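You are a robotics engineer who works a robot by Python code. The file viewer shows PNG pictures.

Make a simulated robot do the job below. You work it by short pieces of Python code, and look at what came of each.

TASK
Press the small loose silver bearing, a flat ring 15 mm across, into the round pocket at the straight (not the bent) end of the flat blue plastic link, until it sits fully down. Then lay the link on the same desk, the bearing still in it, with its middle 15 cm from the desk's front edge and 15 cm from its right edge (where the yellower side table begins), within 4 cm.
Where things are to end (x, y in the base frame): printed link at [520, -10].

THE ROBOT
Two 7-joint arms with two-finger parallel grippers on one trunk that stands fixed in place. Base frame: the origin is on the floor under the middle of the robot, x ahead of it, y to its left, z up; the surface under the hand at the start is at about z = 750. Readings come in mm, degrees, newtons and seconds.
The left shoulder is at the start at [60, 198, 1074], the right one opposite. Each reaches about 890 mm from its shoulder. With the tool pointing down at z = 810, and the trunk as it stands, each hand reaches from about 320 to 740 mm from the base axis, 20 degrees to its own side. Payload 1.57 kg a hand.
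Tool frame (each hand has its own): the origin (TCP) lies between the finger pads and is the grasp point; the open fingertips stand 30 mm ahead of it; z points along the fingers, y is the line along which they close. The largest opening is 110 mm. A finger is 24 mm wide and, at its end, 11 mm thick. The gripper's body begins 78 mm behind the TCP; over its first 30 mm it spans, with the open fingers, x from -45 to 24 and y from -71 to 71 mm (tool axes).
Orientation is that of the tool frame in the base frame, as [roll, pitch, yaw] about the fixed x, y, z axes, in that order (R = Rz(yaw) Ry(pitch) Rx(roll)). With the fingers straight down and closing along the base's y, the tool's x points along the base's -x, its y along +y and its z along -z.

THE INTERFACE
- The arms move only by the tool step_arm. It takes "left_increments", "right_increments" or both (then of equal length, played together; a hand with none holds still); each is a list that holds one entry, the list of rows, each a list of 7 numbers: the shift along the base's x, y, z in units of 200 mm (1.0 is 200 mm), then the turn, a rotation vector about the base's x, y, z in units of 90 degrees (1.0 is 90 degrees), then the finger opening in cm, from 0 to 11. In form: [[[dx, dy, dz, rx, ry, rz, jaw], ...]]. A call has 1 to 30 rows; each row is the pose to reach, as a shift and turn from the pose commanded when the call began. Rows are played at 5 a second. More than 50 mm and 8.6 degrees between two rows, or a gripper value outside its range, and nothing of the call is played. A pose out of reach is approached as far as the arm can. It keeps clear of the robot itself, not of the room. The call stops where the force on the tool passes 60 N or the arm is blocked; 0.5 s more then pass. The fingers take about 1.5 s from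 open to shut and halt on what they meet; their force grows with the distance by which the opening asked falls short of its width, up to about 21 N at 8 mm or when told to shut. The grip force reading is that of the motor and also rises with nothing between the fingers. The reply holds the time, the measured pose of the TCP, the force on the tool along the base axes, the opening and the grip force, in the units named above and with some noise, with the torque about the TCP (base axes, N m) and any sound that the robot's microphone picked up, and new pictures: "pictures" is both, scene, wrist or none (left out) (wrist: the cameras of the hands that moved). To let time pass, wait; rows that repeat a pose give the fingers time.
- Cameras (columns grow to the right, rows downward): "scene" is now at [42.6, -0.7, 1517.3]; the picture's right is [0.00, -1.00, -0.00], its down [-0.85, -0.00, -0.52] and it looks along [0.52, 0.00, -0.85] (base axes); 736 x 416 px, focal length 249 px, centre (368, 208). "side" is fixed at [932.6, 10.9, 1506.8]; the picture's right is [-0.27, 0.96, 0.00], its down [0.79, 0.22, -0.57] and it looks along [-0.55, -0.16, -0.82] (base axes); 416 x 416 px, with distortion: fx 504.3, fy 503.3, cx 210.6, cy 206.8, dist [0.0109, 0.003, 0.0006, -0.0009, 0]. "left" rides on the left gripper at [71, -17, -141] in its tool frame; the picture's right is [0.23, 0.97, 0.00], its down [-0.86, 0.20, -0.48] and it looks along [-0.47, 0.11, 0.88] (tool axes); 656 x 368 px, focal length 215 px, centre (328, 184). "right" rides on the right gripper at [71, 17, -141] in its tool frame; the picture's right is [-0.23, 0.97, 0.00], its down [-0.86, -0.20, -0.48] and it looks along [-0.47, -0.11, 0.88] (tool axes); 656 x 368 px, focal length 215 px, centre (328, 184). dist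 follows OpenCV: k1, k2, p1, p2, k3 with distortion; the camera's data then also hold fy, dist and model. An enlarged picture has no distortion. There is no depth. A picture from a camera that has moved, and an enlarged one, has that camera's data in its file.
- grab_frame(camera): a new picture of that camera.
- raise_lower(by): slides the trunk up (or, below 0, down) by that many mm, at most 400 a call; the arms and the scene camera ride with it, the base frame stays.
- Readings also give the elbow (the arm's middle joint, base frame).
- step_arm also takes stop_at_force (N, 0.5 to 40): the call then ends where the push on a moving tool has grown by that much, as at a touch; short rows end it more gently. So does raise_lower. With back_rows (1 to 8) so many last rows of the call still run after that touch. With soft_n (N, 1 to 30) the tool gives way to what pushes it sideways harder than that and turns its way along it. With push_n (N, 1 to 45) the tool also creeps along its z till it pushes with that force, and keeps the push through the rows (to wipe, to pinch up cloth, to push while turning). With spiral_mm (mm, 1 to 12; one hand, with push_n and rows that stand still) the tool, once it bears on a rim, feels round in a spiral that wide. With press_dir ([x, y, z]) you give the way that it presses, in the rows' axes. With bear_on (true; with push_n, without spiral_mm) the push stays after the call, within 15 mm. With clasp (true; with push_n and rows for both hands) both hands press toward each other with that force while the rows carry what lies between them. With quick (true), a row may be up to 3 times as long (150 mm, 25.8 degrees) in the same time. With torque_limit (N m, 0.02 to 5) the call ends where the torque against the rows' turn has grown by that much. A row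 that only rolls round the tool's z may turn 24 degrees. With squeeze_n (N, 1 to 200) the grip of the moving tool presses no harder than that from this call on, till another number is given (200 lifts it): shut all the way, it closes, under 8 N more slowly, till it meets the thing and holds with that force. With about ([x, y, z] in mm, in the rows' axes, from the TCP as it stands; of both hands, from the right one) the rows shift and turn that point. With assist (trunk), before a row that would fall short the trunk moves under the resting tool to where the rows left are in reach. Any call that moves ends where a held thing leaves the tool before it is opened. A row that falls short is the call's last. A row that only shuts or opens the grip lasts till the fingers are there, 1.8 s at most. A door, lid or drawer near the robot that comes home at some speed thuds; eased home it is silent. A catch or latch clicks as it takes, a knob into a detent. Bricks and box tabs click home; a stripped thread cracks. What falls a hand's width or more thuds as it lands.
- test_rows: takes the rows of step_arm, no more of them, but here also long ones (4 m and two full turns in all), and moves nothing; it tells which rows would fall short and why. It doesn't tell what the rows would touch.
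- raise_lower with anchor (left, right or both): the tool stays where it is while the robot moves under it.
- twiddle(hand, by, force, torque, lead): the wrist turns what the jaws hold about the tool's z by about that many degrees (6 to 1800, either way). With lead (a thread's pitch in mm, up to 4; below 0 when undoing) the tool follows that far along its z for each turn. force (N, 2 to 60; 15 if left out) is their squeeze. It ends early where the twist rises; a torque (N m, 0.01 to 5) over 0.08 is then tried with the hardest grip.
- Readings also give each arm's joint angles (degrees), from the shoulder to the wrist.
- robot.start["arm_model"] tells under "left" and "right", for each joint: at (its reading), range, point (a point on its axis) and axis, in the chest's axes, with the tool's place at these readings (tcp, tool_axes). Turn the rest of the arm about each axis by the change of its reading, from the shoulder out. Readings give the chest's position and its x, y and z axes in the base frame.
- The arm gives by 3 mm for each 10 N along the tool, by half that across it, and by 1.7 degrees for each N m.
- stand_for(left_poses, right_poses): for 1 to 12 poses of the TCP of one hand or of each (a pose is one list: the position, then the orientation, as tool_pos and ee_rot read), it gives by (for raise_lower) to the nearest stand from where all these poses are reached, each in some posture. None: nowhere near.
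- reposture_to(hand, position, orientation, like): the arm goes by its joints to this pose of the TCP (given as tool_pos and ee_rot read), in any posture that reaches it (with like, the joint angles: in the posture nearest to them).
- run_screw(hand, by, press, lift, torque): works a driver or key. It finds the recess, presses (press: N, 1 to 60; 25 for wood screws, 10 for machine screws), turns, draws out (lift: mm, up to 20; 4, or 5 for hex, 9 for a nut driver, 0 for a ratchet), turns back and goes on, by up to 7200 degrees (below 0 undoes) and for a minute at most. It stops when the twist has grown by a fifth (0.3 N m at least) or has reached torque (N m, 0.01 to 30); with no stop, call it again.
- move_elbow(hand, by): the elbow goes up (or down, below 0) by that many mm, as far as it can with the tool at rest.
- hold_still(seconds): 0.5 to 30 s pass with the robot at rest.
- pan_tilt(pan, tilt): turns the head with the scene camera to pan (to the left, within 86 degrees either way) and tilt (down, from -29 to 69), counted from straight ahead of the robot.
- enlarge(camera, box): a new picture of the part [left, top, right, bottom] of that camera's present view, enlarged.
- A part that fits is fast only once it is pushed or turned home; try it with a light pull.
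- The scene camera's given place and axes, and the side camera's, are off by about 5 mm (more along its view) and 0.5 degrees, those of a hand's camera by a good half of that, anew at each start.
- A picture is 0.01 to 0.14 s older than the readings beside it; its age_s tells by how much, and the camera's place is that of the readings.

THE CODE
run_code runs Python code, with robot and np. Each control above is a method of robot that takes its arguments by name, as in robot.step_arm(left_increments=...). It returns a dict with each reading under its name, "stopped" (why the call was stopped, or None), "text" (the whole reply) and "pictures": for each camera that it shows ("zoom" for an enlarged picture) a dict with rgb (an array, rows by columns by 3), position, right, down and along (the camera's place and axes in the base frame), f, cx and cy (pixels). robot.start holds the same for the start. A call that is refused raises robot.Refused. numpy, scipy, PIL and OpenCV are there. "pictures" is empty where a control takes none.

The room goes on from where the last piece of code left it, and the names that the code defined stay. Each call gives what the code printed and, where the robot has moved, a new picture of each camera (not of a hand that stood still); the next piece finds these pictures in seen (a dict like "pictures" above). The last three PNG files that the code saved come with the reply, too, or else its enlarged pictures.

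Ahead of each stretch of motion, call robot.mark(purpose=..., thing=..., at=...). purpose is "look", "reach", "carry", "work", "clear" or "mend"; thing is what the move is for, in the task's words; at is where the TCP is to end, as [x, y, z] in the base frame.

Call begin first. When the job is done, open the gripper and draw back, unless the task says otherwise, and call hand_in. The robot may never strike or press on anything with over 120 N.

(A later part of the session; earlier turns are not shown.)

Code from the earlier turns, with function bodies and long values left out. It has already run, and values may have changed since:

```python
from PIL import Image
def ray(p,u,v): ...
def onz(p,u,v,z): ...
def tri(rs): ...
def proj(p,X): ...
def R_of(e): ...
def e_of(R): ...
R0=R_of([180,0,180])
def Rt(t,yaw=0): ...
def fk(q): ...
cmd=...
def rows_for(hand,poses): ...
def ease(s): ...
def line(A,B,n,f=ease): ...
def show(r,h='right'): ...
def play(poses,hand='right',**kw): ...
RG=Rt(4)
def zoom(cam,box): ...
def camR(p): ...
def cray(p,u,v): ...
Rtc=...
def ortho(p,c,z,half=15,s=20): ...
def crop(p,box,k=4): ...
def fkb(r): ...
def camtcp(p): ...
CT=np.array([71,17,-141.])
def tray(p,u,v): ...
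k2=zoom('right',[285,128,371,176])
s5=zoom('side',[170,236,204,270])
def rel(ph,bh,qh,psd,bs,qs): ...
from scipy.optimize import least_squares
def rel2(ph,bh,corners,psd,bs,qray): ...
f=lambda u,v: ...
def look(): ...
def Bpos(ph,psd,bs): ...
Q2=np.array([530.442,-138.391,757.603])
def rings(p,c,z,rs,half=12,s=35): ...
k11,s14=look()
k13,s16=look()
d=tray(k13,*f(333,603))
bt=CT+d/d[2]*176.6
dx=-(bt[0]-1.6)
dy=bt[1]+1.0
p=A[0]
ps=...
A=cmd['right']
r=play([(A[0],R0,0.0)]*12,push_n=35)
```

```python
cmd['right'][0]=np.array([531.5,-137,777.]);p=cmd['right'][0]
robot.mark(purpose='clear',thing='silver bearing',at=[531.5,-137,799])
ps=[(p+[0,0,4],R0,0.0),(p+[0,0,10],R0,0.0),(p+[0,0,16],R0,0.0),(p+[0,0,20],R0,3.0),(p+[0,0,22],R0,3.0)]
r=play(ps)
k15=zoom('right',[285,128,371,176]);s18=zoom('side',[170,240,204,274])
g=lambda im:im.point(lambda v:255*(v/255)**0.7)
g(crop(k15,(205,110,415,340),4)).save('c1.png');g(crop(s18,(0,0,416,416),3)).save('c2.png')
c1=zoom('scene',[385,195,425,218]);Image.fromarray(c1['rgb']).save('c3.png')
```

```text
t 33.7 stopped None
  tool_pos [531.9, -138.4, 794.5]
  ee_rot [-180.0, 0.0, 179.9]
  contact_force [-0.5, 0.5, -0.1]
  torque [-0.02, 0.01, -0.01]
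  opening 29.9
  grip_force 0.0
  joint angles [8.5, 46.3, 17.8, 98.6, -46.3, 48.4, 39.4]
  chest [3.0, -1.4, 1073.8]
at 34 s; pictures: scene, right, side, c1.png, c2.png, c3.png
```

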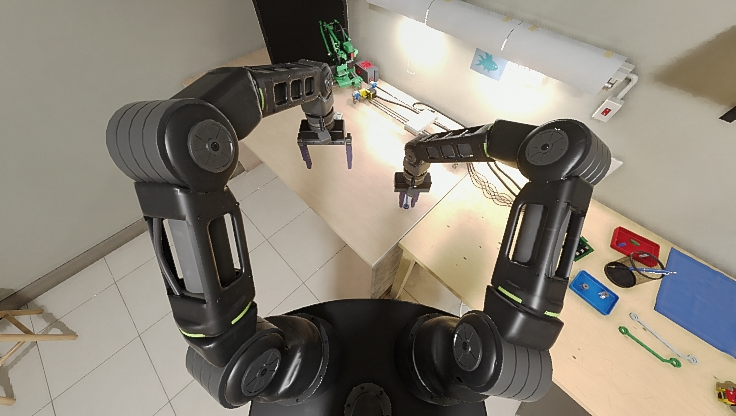

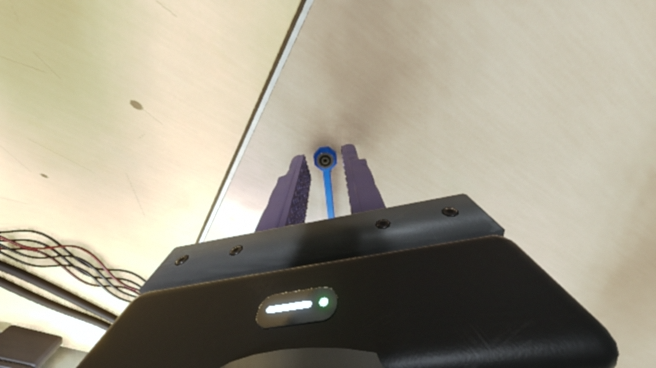

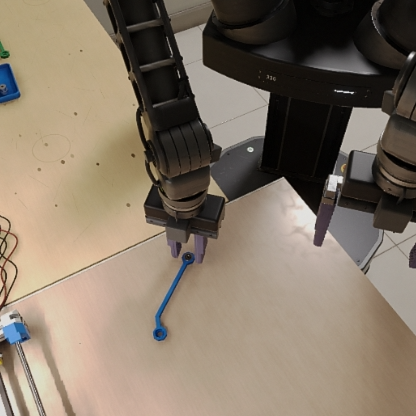

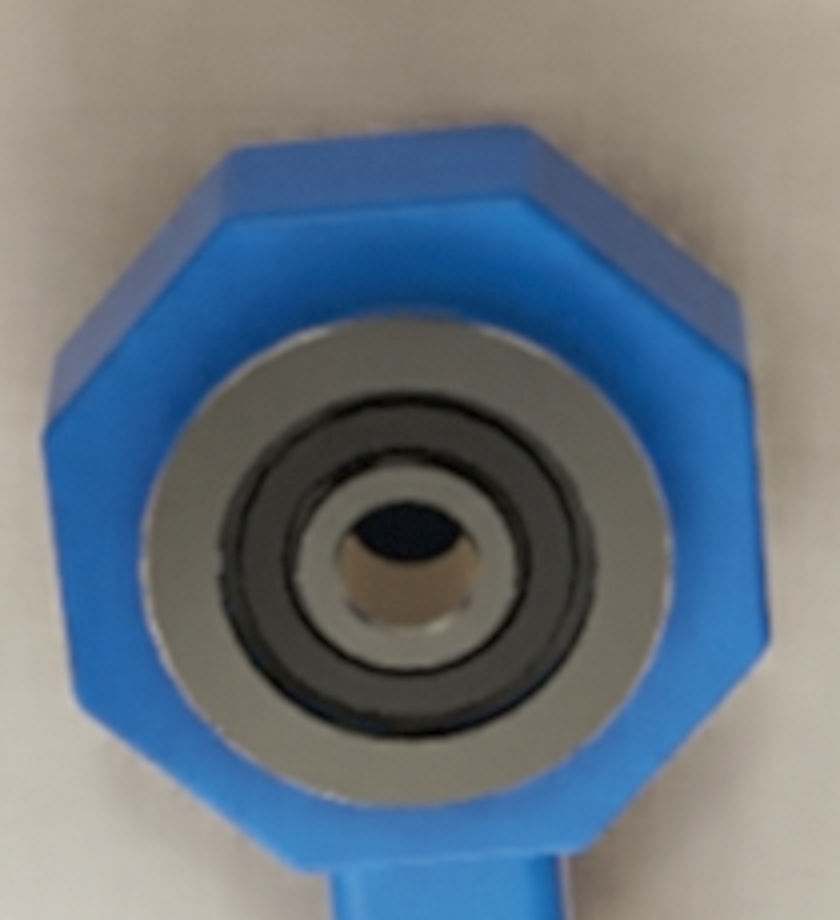

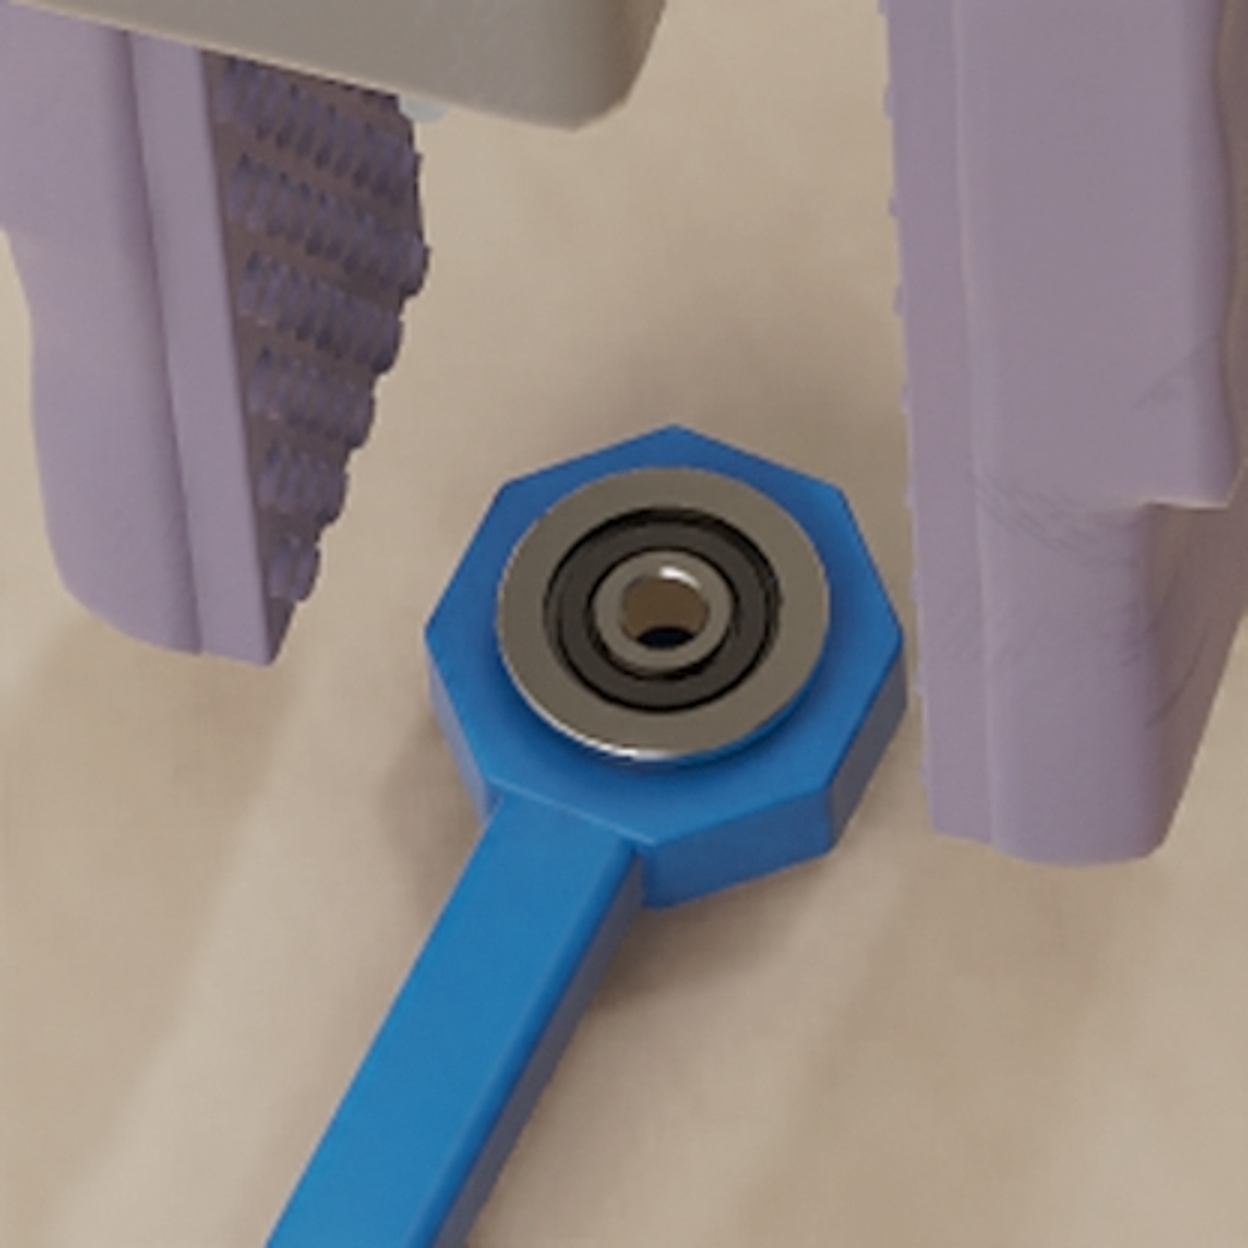

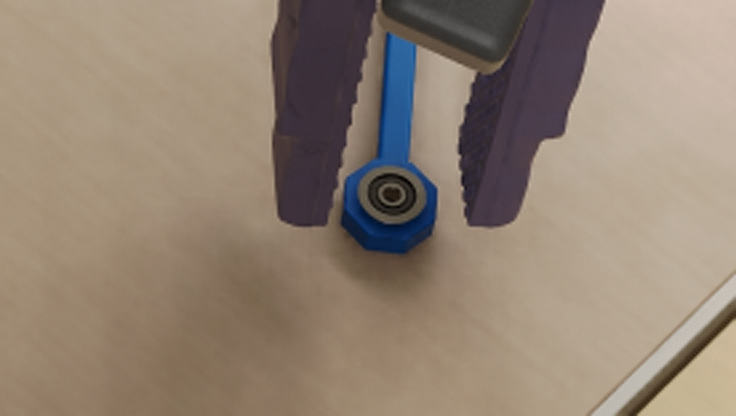

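```python
f2=lambda u,v:(205+u/4,110+v/4)
cs=[(228,220),(525,195),(748,372),(770,648),(590,848),(300,872),(77,703),(43,437)]
def fit_oct(p,pts):
    def res(x):
        a=x[3]-np.arange(8)*np.pi/4
        X=x[:3]+10.98*np.stack([np.cos(a),np.sin(a),0*a],1)
        return (proj(p,X)-np.array(pts)).ravel()
    s=least_squares(res,[*onz(p,*np.mean(pts,0),757),np.radians(195)]);return s.x,np.abs(s.fun).max()
x,er=fit_oct(k15,[f2(*c) for c in cs]);Rk=camR(k15)@Rtc.T
qt=CT+Rk.T@(x[:3]-k15['position']);print(x,er,'tool',qt)
# height of bearing top over link top, and pocket depth, by the two opposed cameras
def dz(ph,Q,bh,psd,qs,bs):
    o,d=ray(psd,*qs);off=(Q-o)-d*((Q-o)@d);o2,d2=ray(psd,*bs)
    return tri([ray(ph,*bh),(o2+off,d2)])[0]-Q
print('bearing top',dz(k15,x[:3],f2(408,567),s18,(665/3,636/3),(663/3,609/3)))
print('pocket floor',dz(k2,Q2,(235+363/4,30+387/4),s5,(658/3,786/3),(662/3,818/3)))
A=cmd['right'];p=A[0];dx=-(qt[0]-1.3);dy=qt[1]+1.0;h=qt[2]-28.4;print(dx,dy,h)
robot.mark(purpose='reach',thing='silver bearing',at=[float(531.9+dx),float(-138.4+dy),787])
ps=[(p+[dx/2,dy/2,-1],R0,1.8),(p+[dx,dy,-2.2],R0,1.8),(p+[dx,dy,-3.5],R0,1.8)]+[(p+[dx,dy,-z],R0,1.8) for z in np.arange(4.7,11.2,0.9)]
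r=play(ps,stop_at_force=2.0)
k16,s19=look()
```

```text
[ 529.426 -138.876  759.685    3.396] 1.2642229236028584 tool [ 1.643 -1.36  34.996]
bearing top [-0.15  -0.026  2.259]
pocket floor [-0.001 -0.001 -3.007]
-0.34323283348016953 -0.3598040545402874 6.595785814811201
t 36.1 stopped stopped in row 10 (right hand): the force on the tool changed by as much as was asked; the commanded pose now lies on the row's line, as far along as the tool got
  tool_pos [531.2, -138.3, 787.0]
  ee_rot [-180.0, 0.0, 179.9]
  contact_force [0.6, -0.2, 0.2]
  torque [0.04, 0.0, -0.01]
  opening 17.6
  grip_force 0.0
  joint angles [8.4, 47.1, 17.2, 98.5, -46.7, 47.6, 39.6]
  chest [3.0, -1.4, 1073.7]
[ 530.977 -138.843  788.149] [ 530.979 -138.605  785.963]
at 36 s; pictures: scene, right, side, c1.png, c2.png
```

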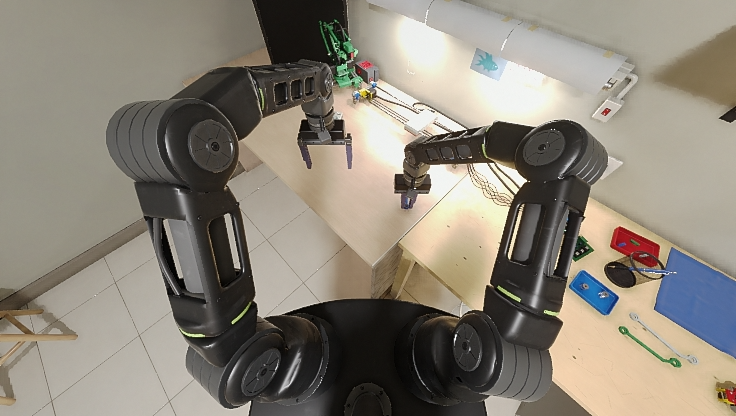

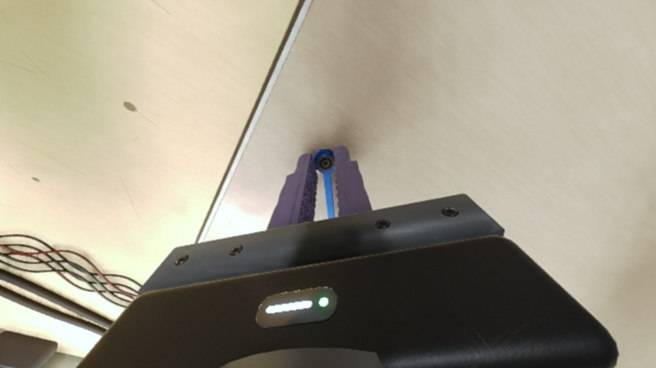

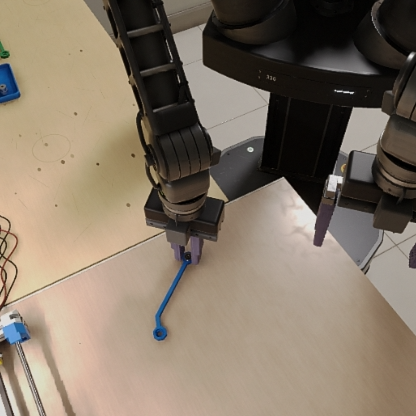

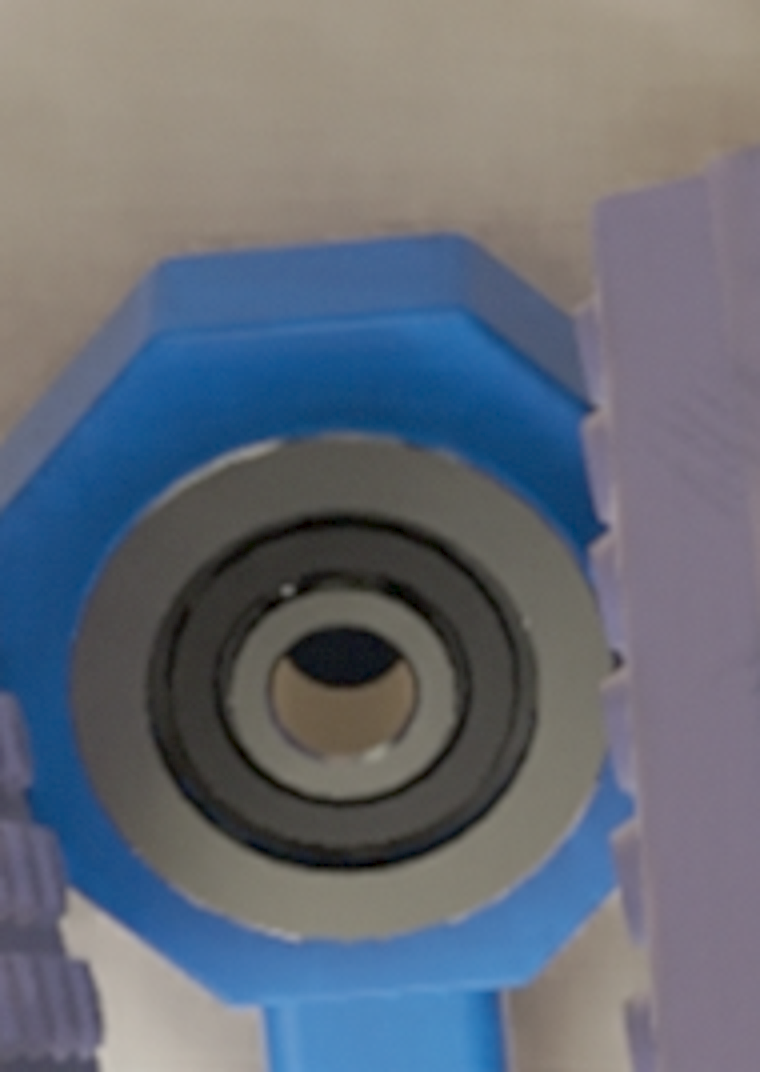

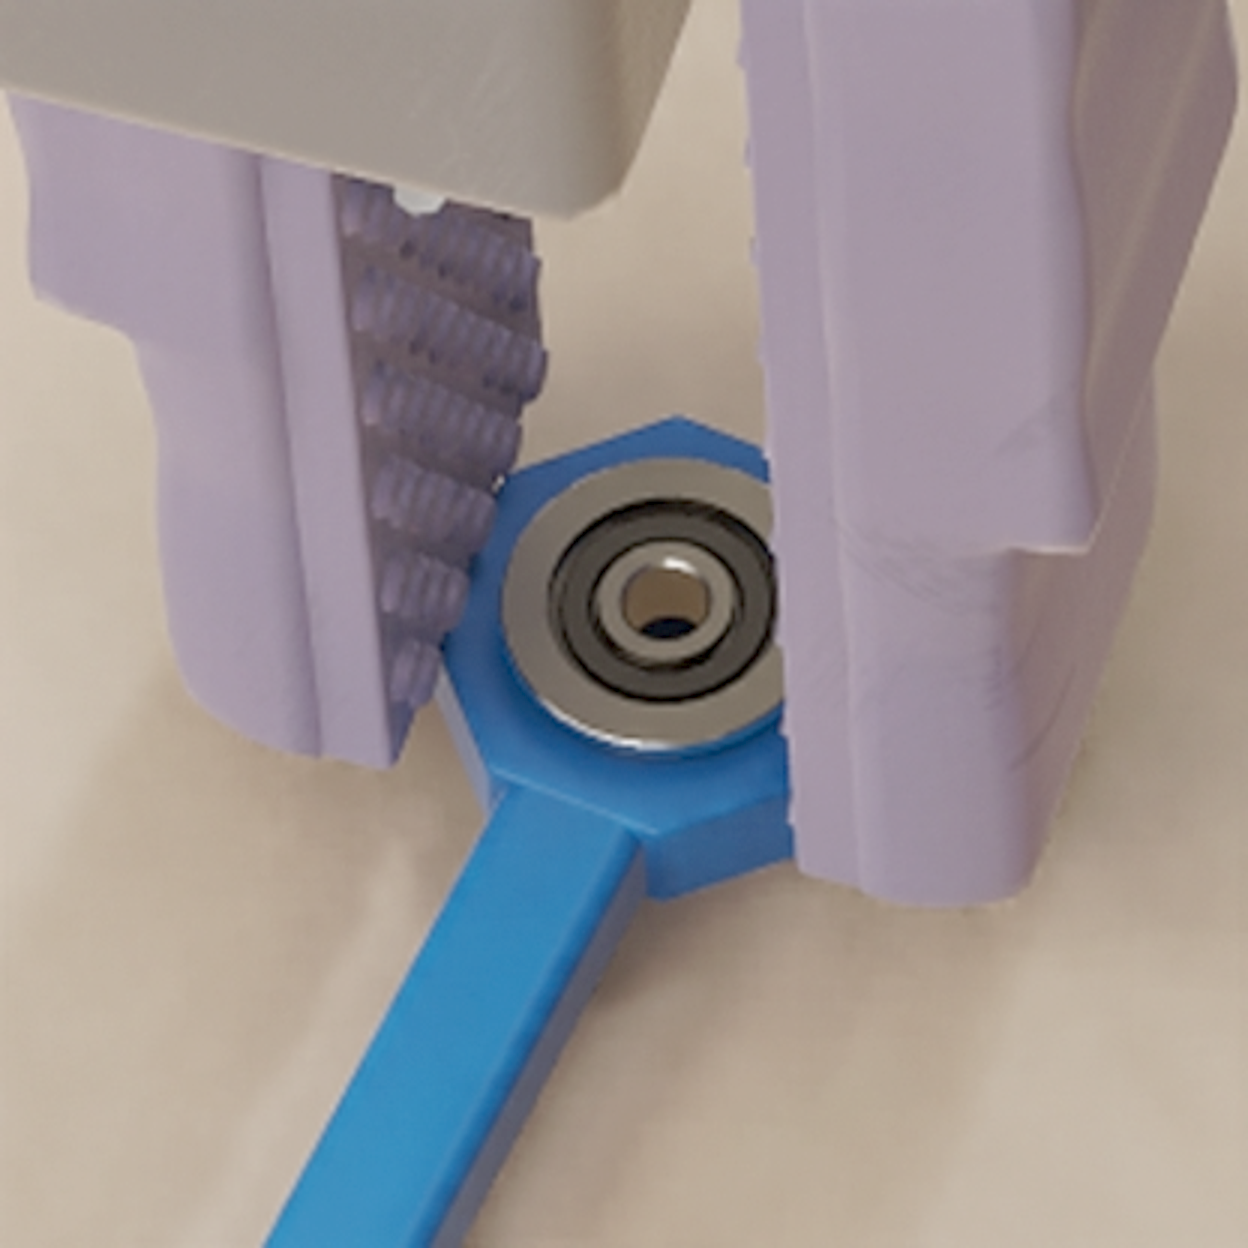

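```python
cmd['right'][0]=np.array([531.2,-138.5,787.]);p=cmd['right'][0]
robot.mark(purpose='work',thing='silver bearing',at=[531.2,-138.5,789.5])
r=play([(p,R0,0.0),(p+[0,0,1.2],R0,0.0),(p+[0,0,2.5],R0,0.0)],squeeze_n=12)
k17,s20=look()
c2=zoom('scene',[385,195,425,218]);Image.fromarray(c2['rgb']).save('c3.png')
```

```text
t 37.7 stopped None
  tool_pos [530.5, -138.6, 788.6]
  ee_rot [179.9, -0.1, 179.9]
  contact_force [-0.2, 0.8, 0.6]
  torque [0.01, 0.03, -0.04]
  opening 14.1
  grip_force 12.3
  joint angles [8.6, 46.8, 17.4, 98.6, -46.4, 47.9, 39.3]
  chest [3.0, -1.4, 1073.7]
[ 530.152 -139.645  790.184] [ 529.906 -138.963  790.195]
at 38 s; pictures: scene, right, side, c1.png, c2.png, c3.png
```

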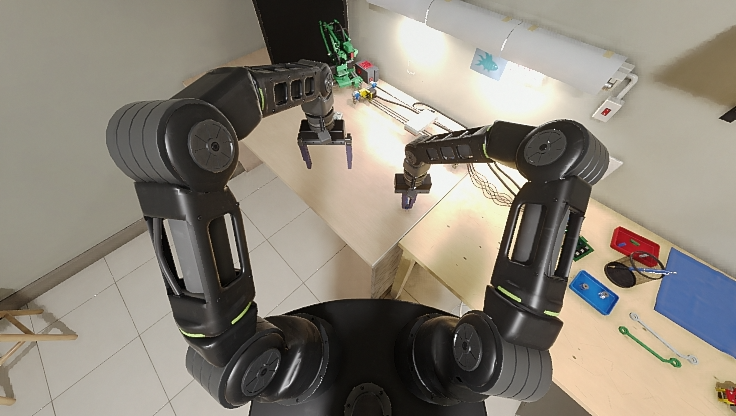

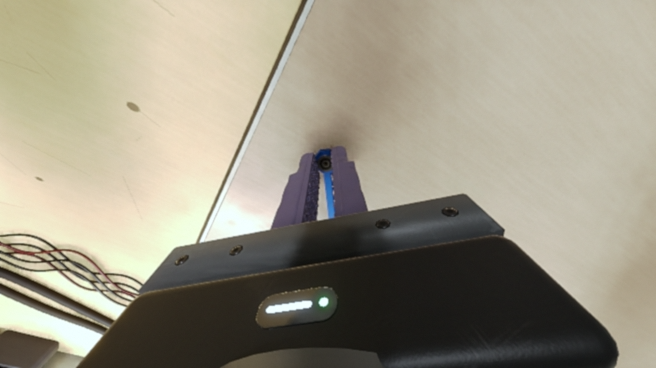

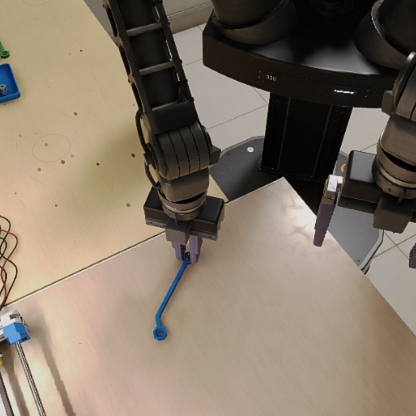

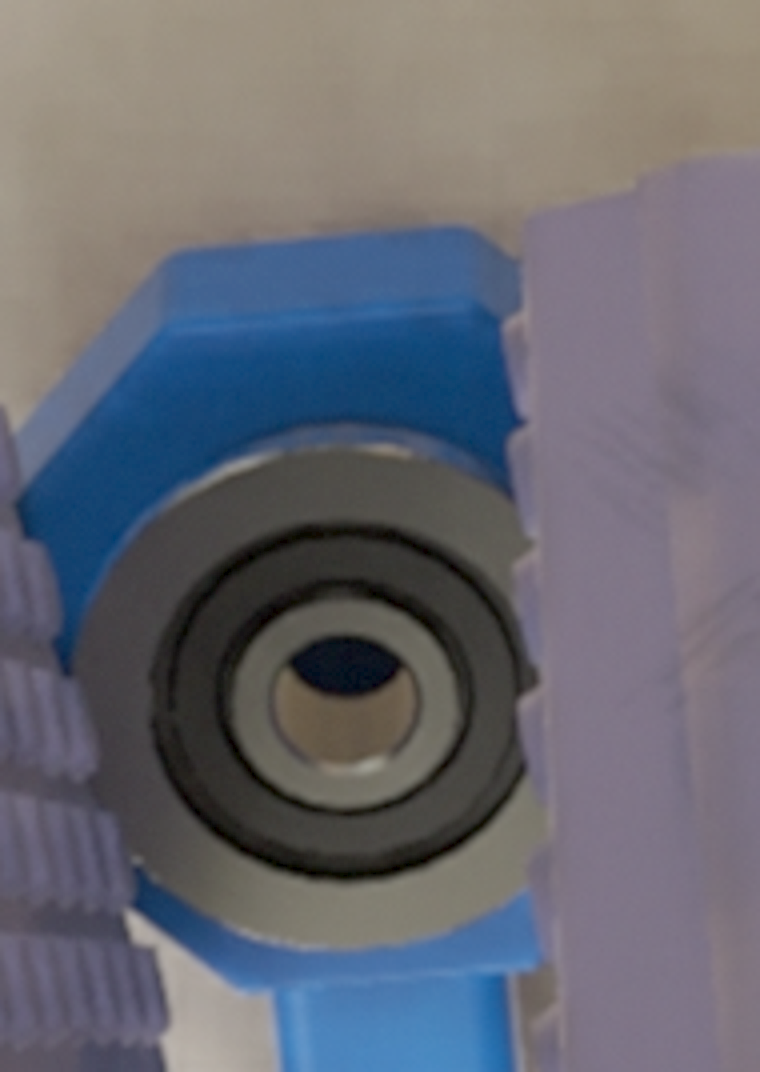

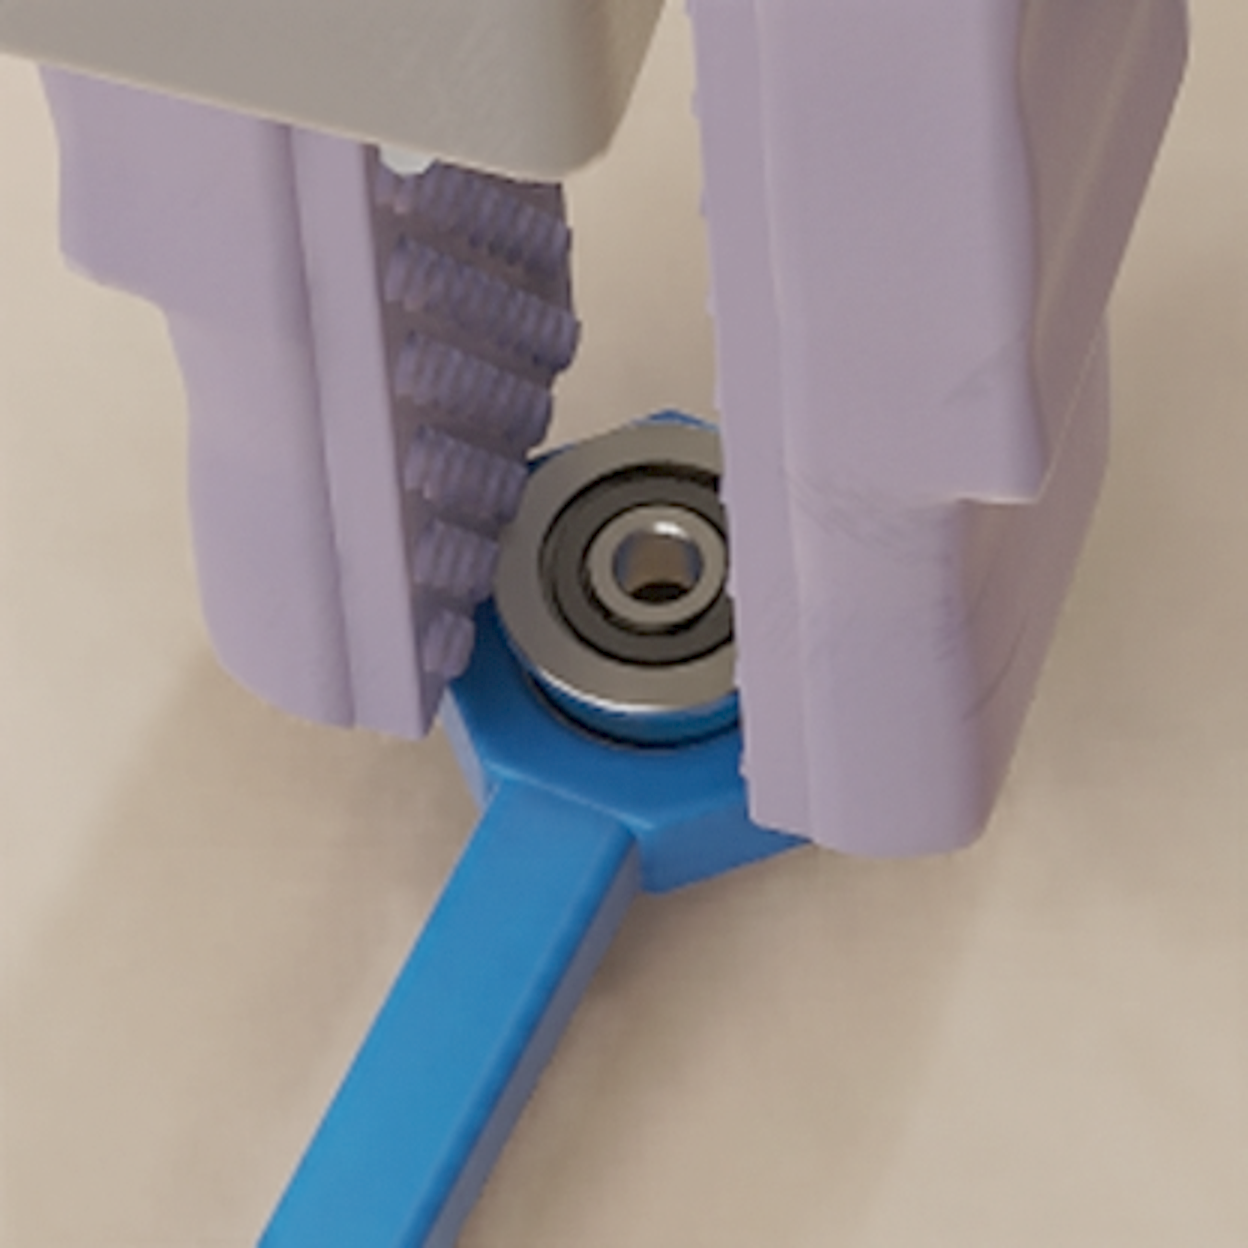

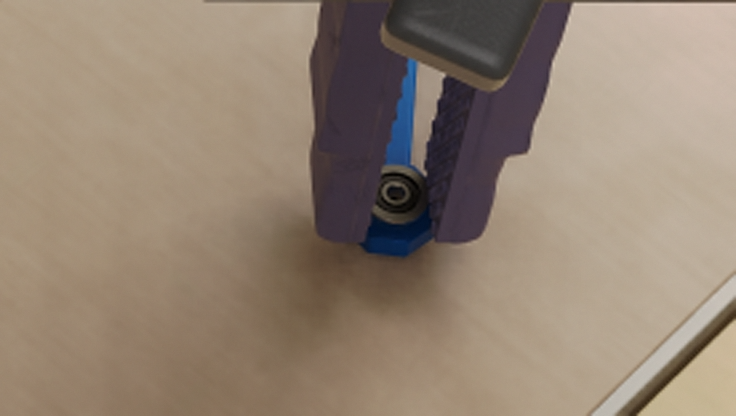

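```python
p=cmd['right'][0]
robot.mark(purpose='work',thing='silver bearing',at=[530.5,-138.8,786.5])
ps=[(p+[0,0,z],R0,0.0) for z in (0.3,2.5,6,8,6.5,4,2.3,1.3,0.4,-0.5)]
r=play(ps,squeeze_n=200)
k18,s21=look()
```

```text
t 39.7 stopped None
  tool_pos [531.9, -137.9, 790.2]
  ee_rot [179.9, -0.1, 179.9]
  contact_force [-0.5, 0.0, 1.8]
  torque [-0.01, -0.03, 0.01]
  opening 13.9
  grip_force 21.3
  joint angles [8.4, 46.9, 17.3, 98.3, -46.2, 48.0, 39.1]
  chest [2.9, -1.4, 1073.8]
[ 531.29  -138.871  790.827] [ 531.066 -138.727  789.889]
at 40 s; pictures: scene, side, c1.png, c2.png
```

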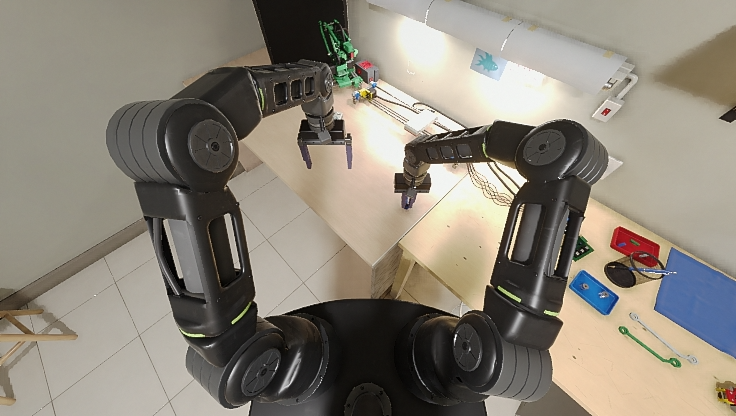

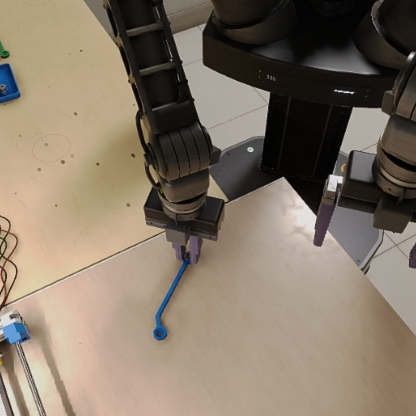

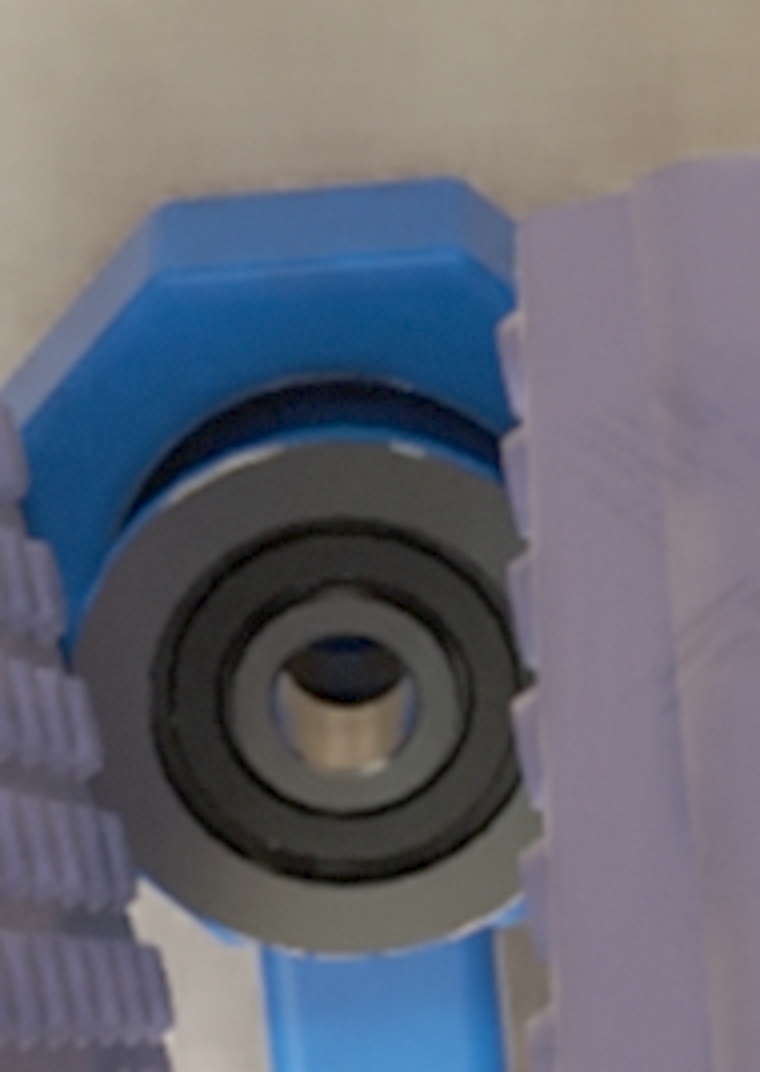

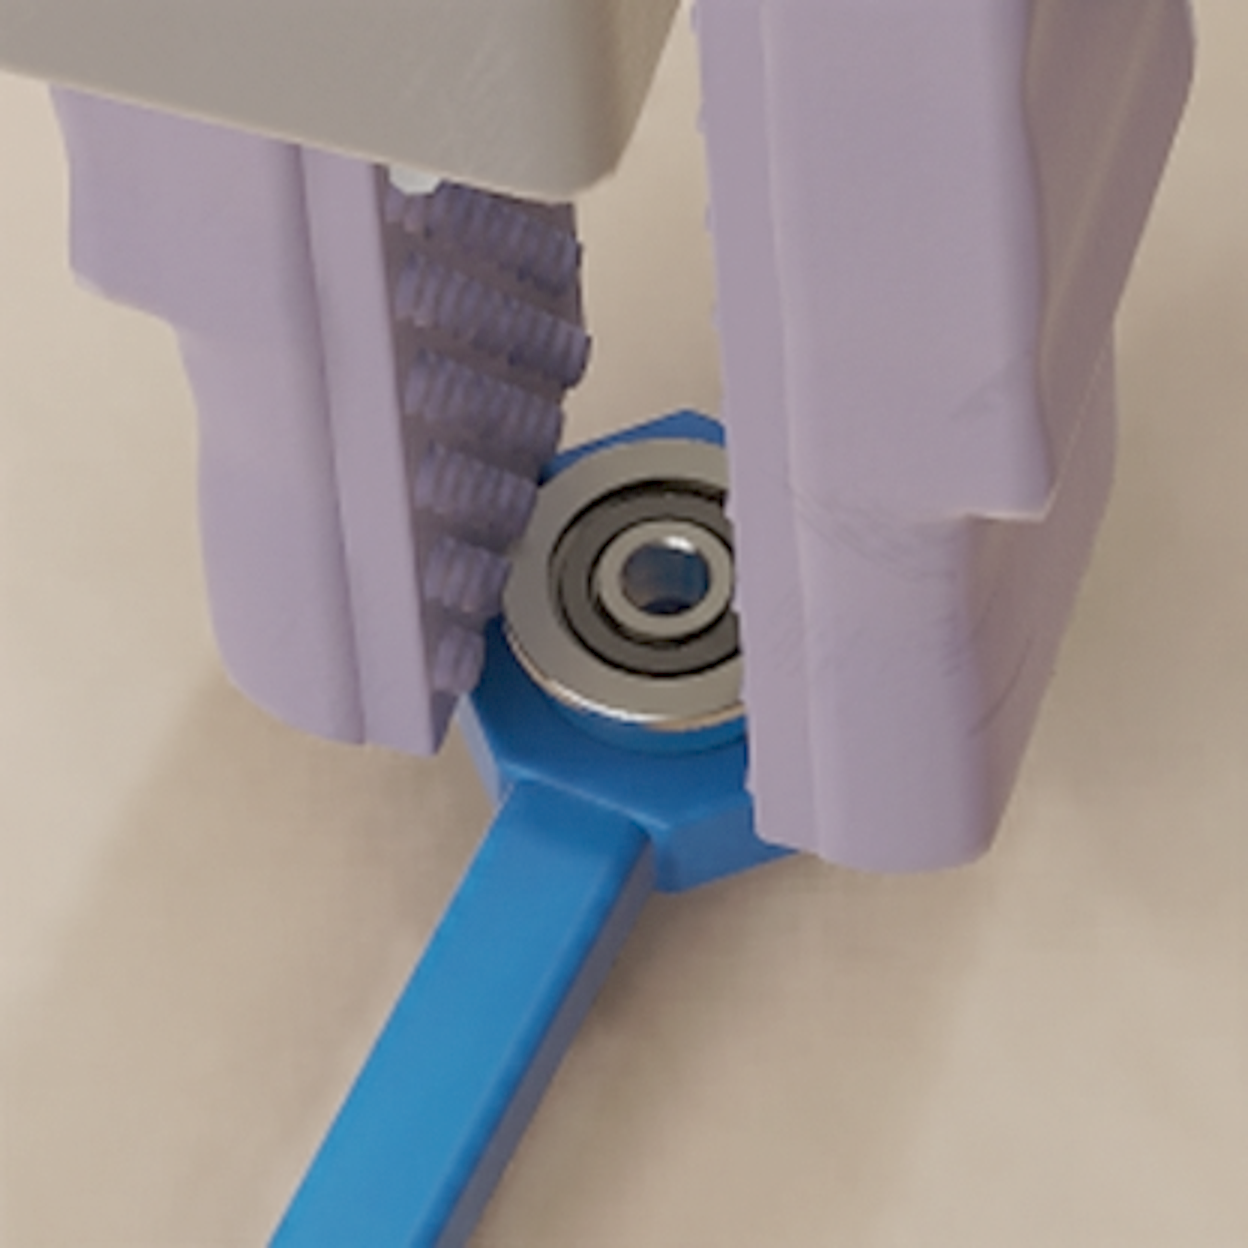

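```python
e=rel2(k18,f(346,704),[f(160,277),f(468,252)],s21,(666/3,579/3),ray(s21,681/3,620/3))
p=cmd['right'][0];dy=e[1]
ps=[(p+[-0.3,0,0.7],R0,0.0),(p+[-1.0,dy*.6,0.8],R0,0.0),(p+[-1.5,dy,0.4],R0,0.0),(p+[-1.8,dy,-0.2],R0,0.0),(p+[-2.0,dy,-0.9],R0,0.0)]
r=play(ps)
k19,s22=look()
```

```text
B [ 528.975 -139.419  764.992] Q [ 528.169 -139.145  759.906] [0.085 0.061 0.012 0.012] Q-B [-0.806  0.274 -5.086]
t 41.3 stopped None
  tool_pos [530.8, -137.8, 788.3]
  ee_rot [179.9, -0.2, 179.9]
  contact_force [0.5, -0.2, 0.4]
  torque [0.02, -0.01, 0.01]
  opening 13.9
  grip_force 21.2
  joint angles [8.3, 46.8, 17.1, 98.7, -46.3, 47.7, 39.4]
  chest [3.0, -1.4, 1073.8]
[ 529.718 -138.958  789.735] [ 528.595 -139.429  787.881]
at 41 s; pictures: scene, side, c1.png, c2.png
```

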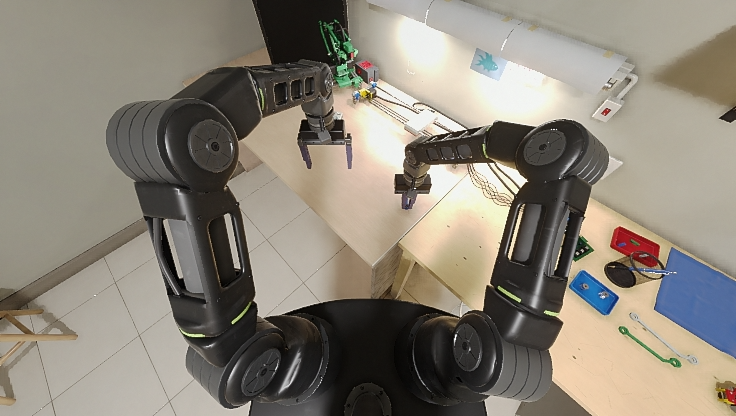

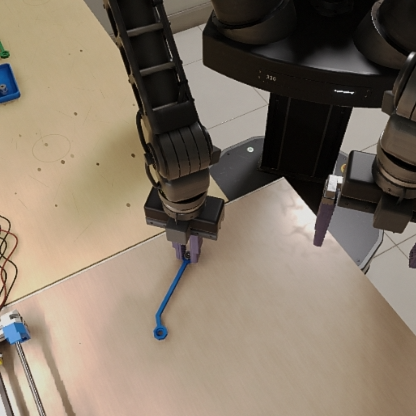

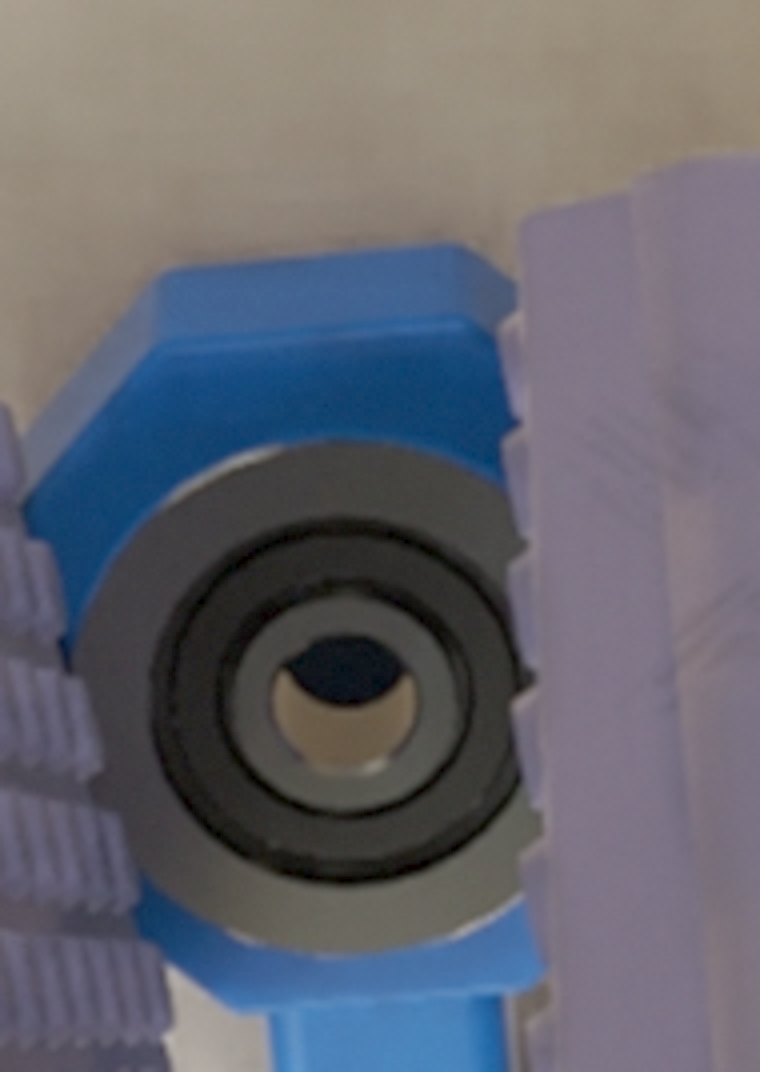

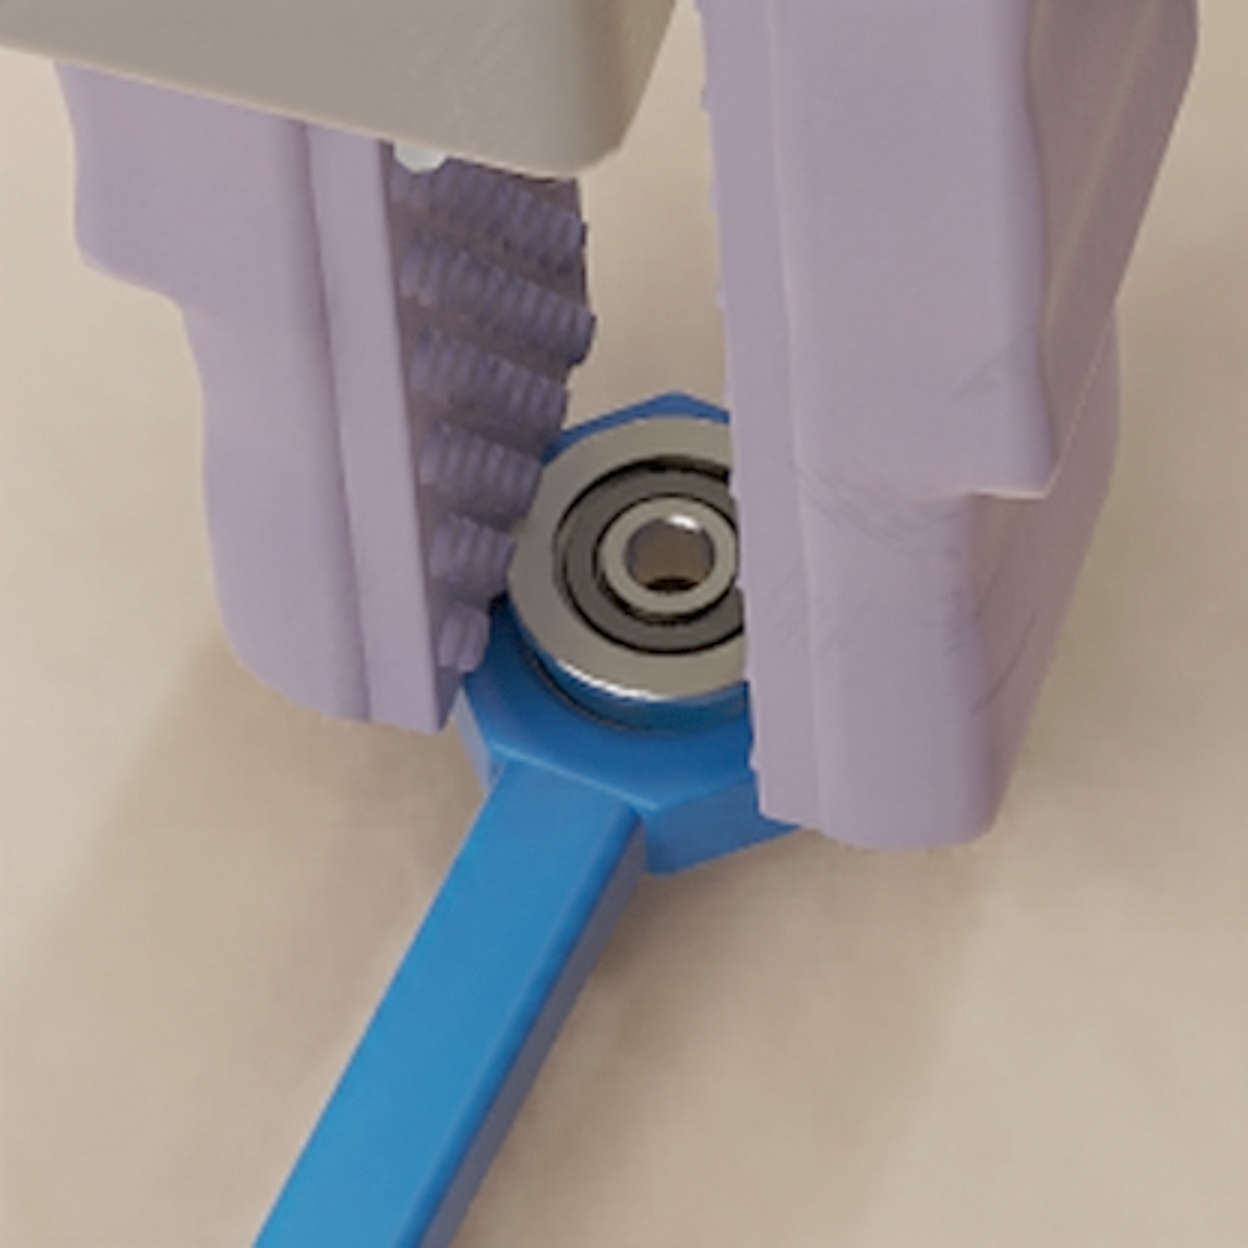

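```python
p=cmd['right'][0]
r=play([(p,R0,0.0)]*12,push_n=45)
print([l for l in r['text'].split('\n') if not l.startswith('left')])
k20,s23=look()
```

```text
t 43.9 stopped None
  tool_pos [530.1, -137.0, 786.9]
  ee_rot [-179.8, 0.0, 179.8]
  contact_force [-9.6, -5.0, 46.1]
  torque [-0.11, 0.27, 0.01]
  opening 13.9
  grip_force 21.0
  joint angles [8.0, 47.6, 16.6, 97.9, -46.4, 47.7, 39.4]
  chest [-0.7, 0.3, 1074.3]
['t: 43.9', 'right_tool_pos: [530.1, -137.0, 786.9]', 'right_ee_rot: [-179.8, 0.0, 179.8]', 'right_contact_force: [-9.6, -5.0, 46.1]', 'right_mean force: [-7.16, -3.27, 37.43]', 'right_torque: [-0.11, 0.27, 0.01]', 'right_opening: 13.9', 'right_grip_force: 21.0', 'right_joint angles: [8.0, 47.6, 16.6, 97.9, -46.4, 47.7, 39.4]', 'right_elbow: [310.6, -283.7, 1236.7]', "right joints allow a turn about the tool's z of: [210.0, -220.0]", 'trunk travel left (down, up): [-522.0, 68.0]', 'chest position: [-0.7, 0.3, 1074.3]', 'chest axes: [[1.0, 0.0, 0.0013], [0.0, 1.0, -0.0002], [-0.0013, 0.0002, 1.0]]', 'head pan, tilt: [0.0, 58.4]']
[ 529.323 -138.076  787.997] [ 529.78  -138.266  786.558]
at 44 s; pictures: scene, side, c1.png, c2.png
```

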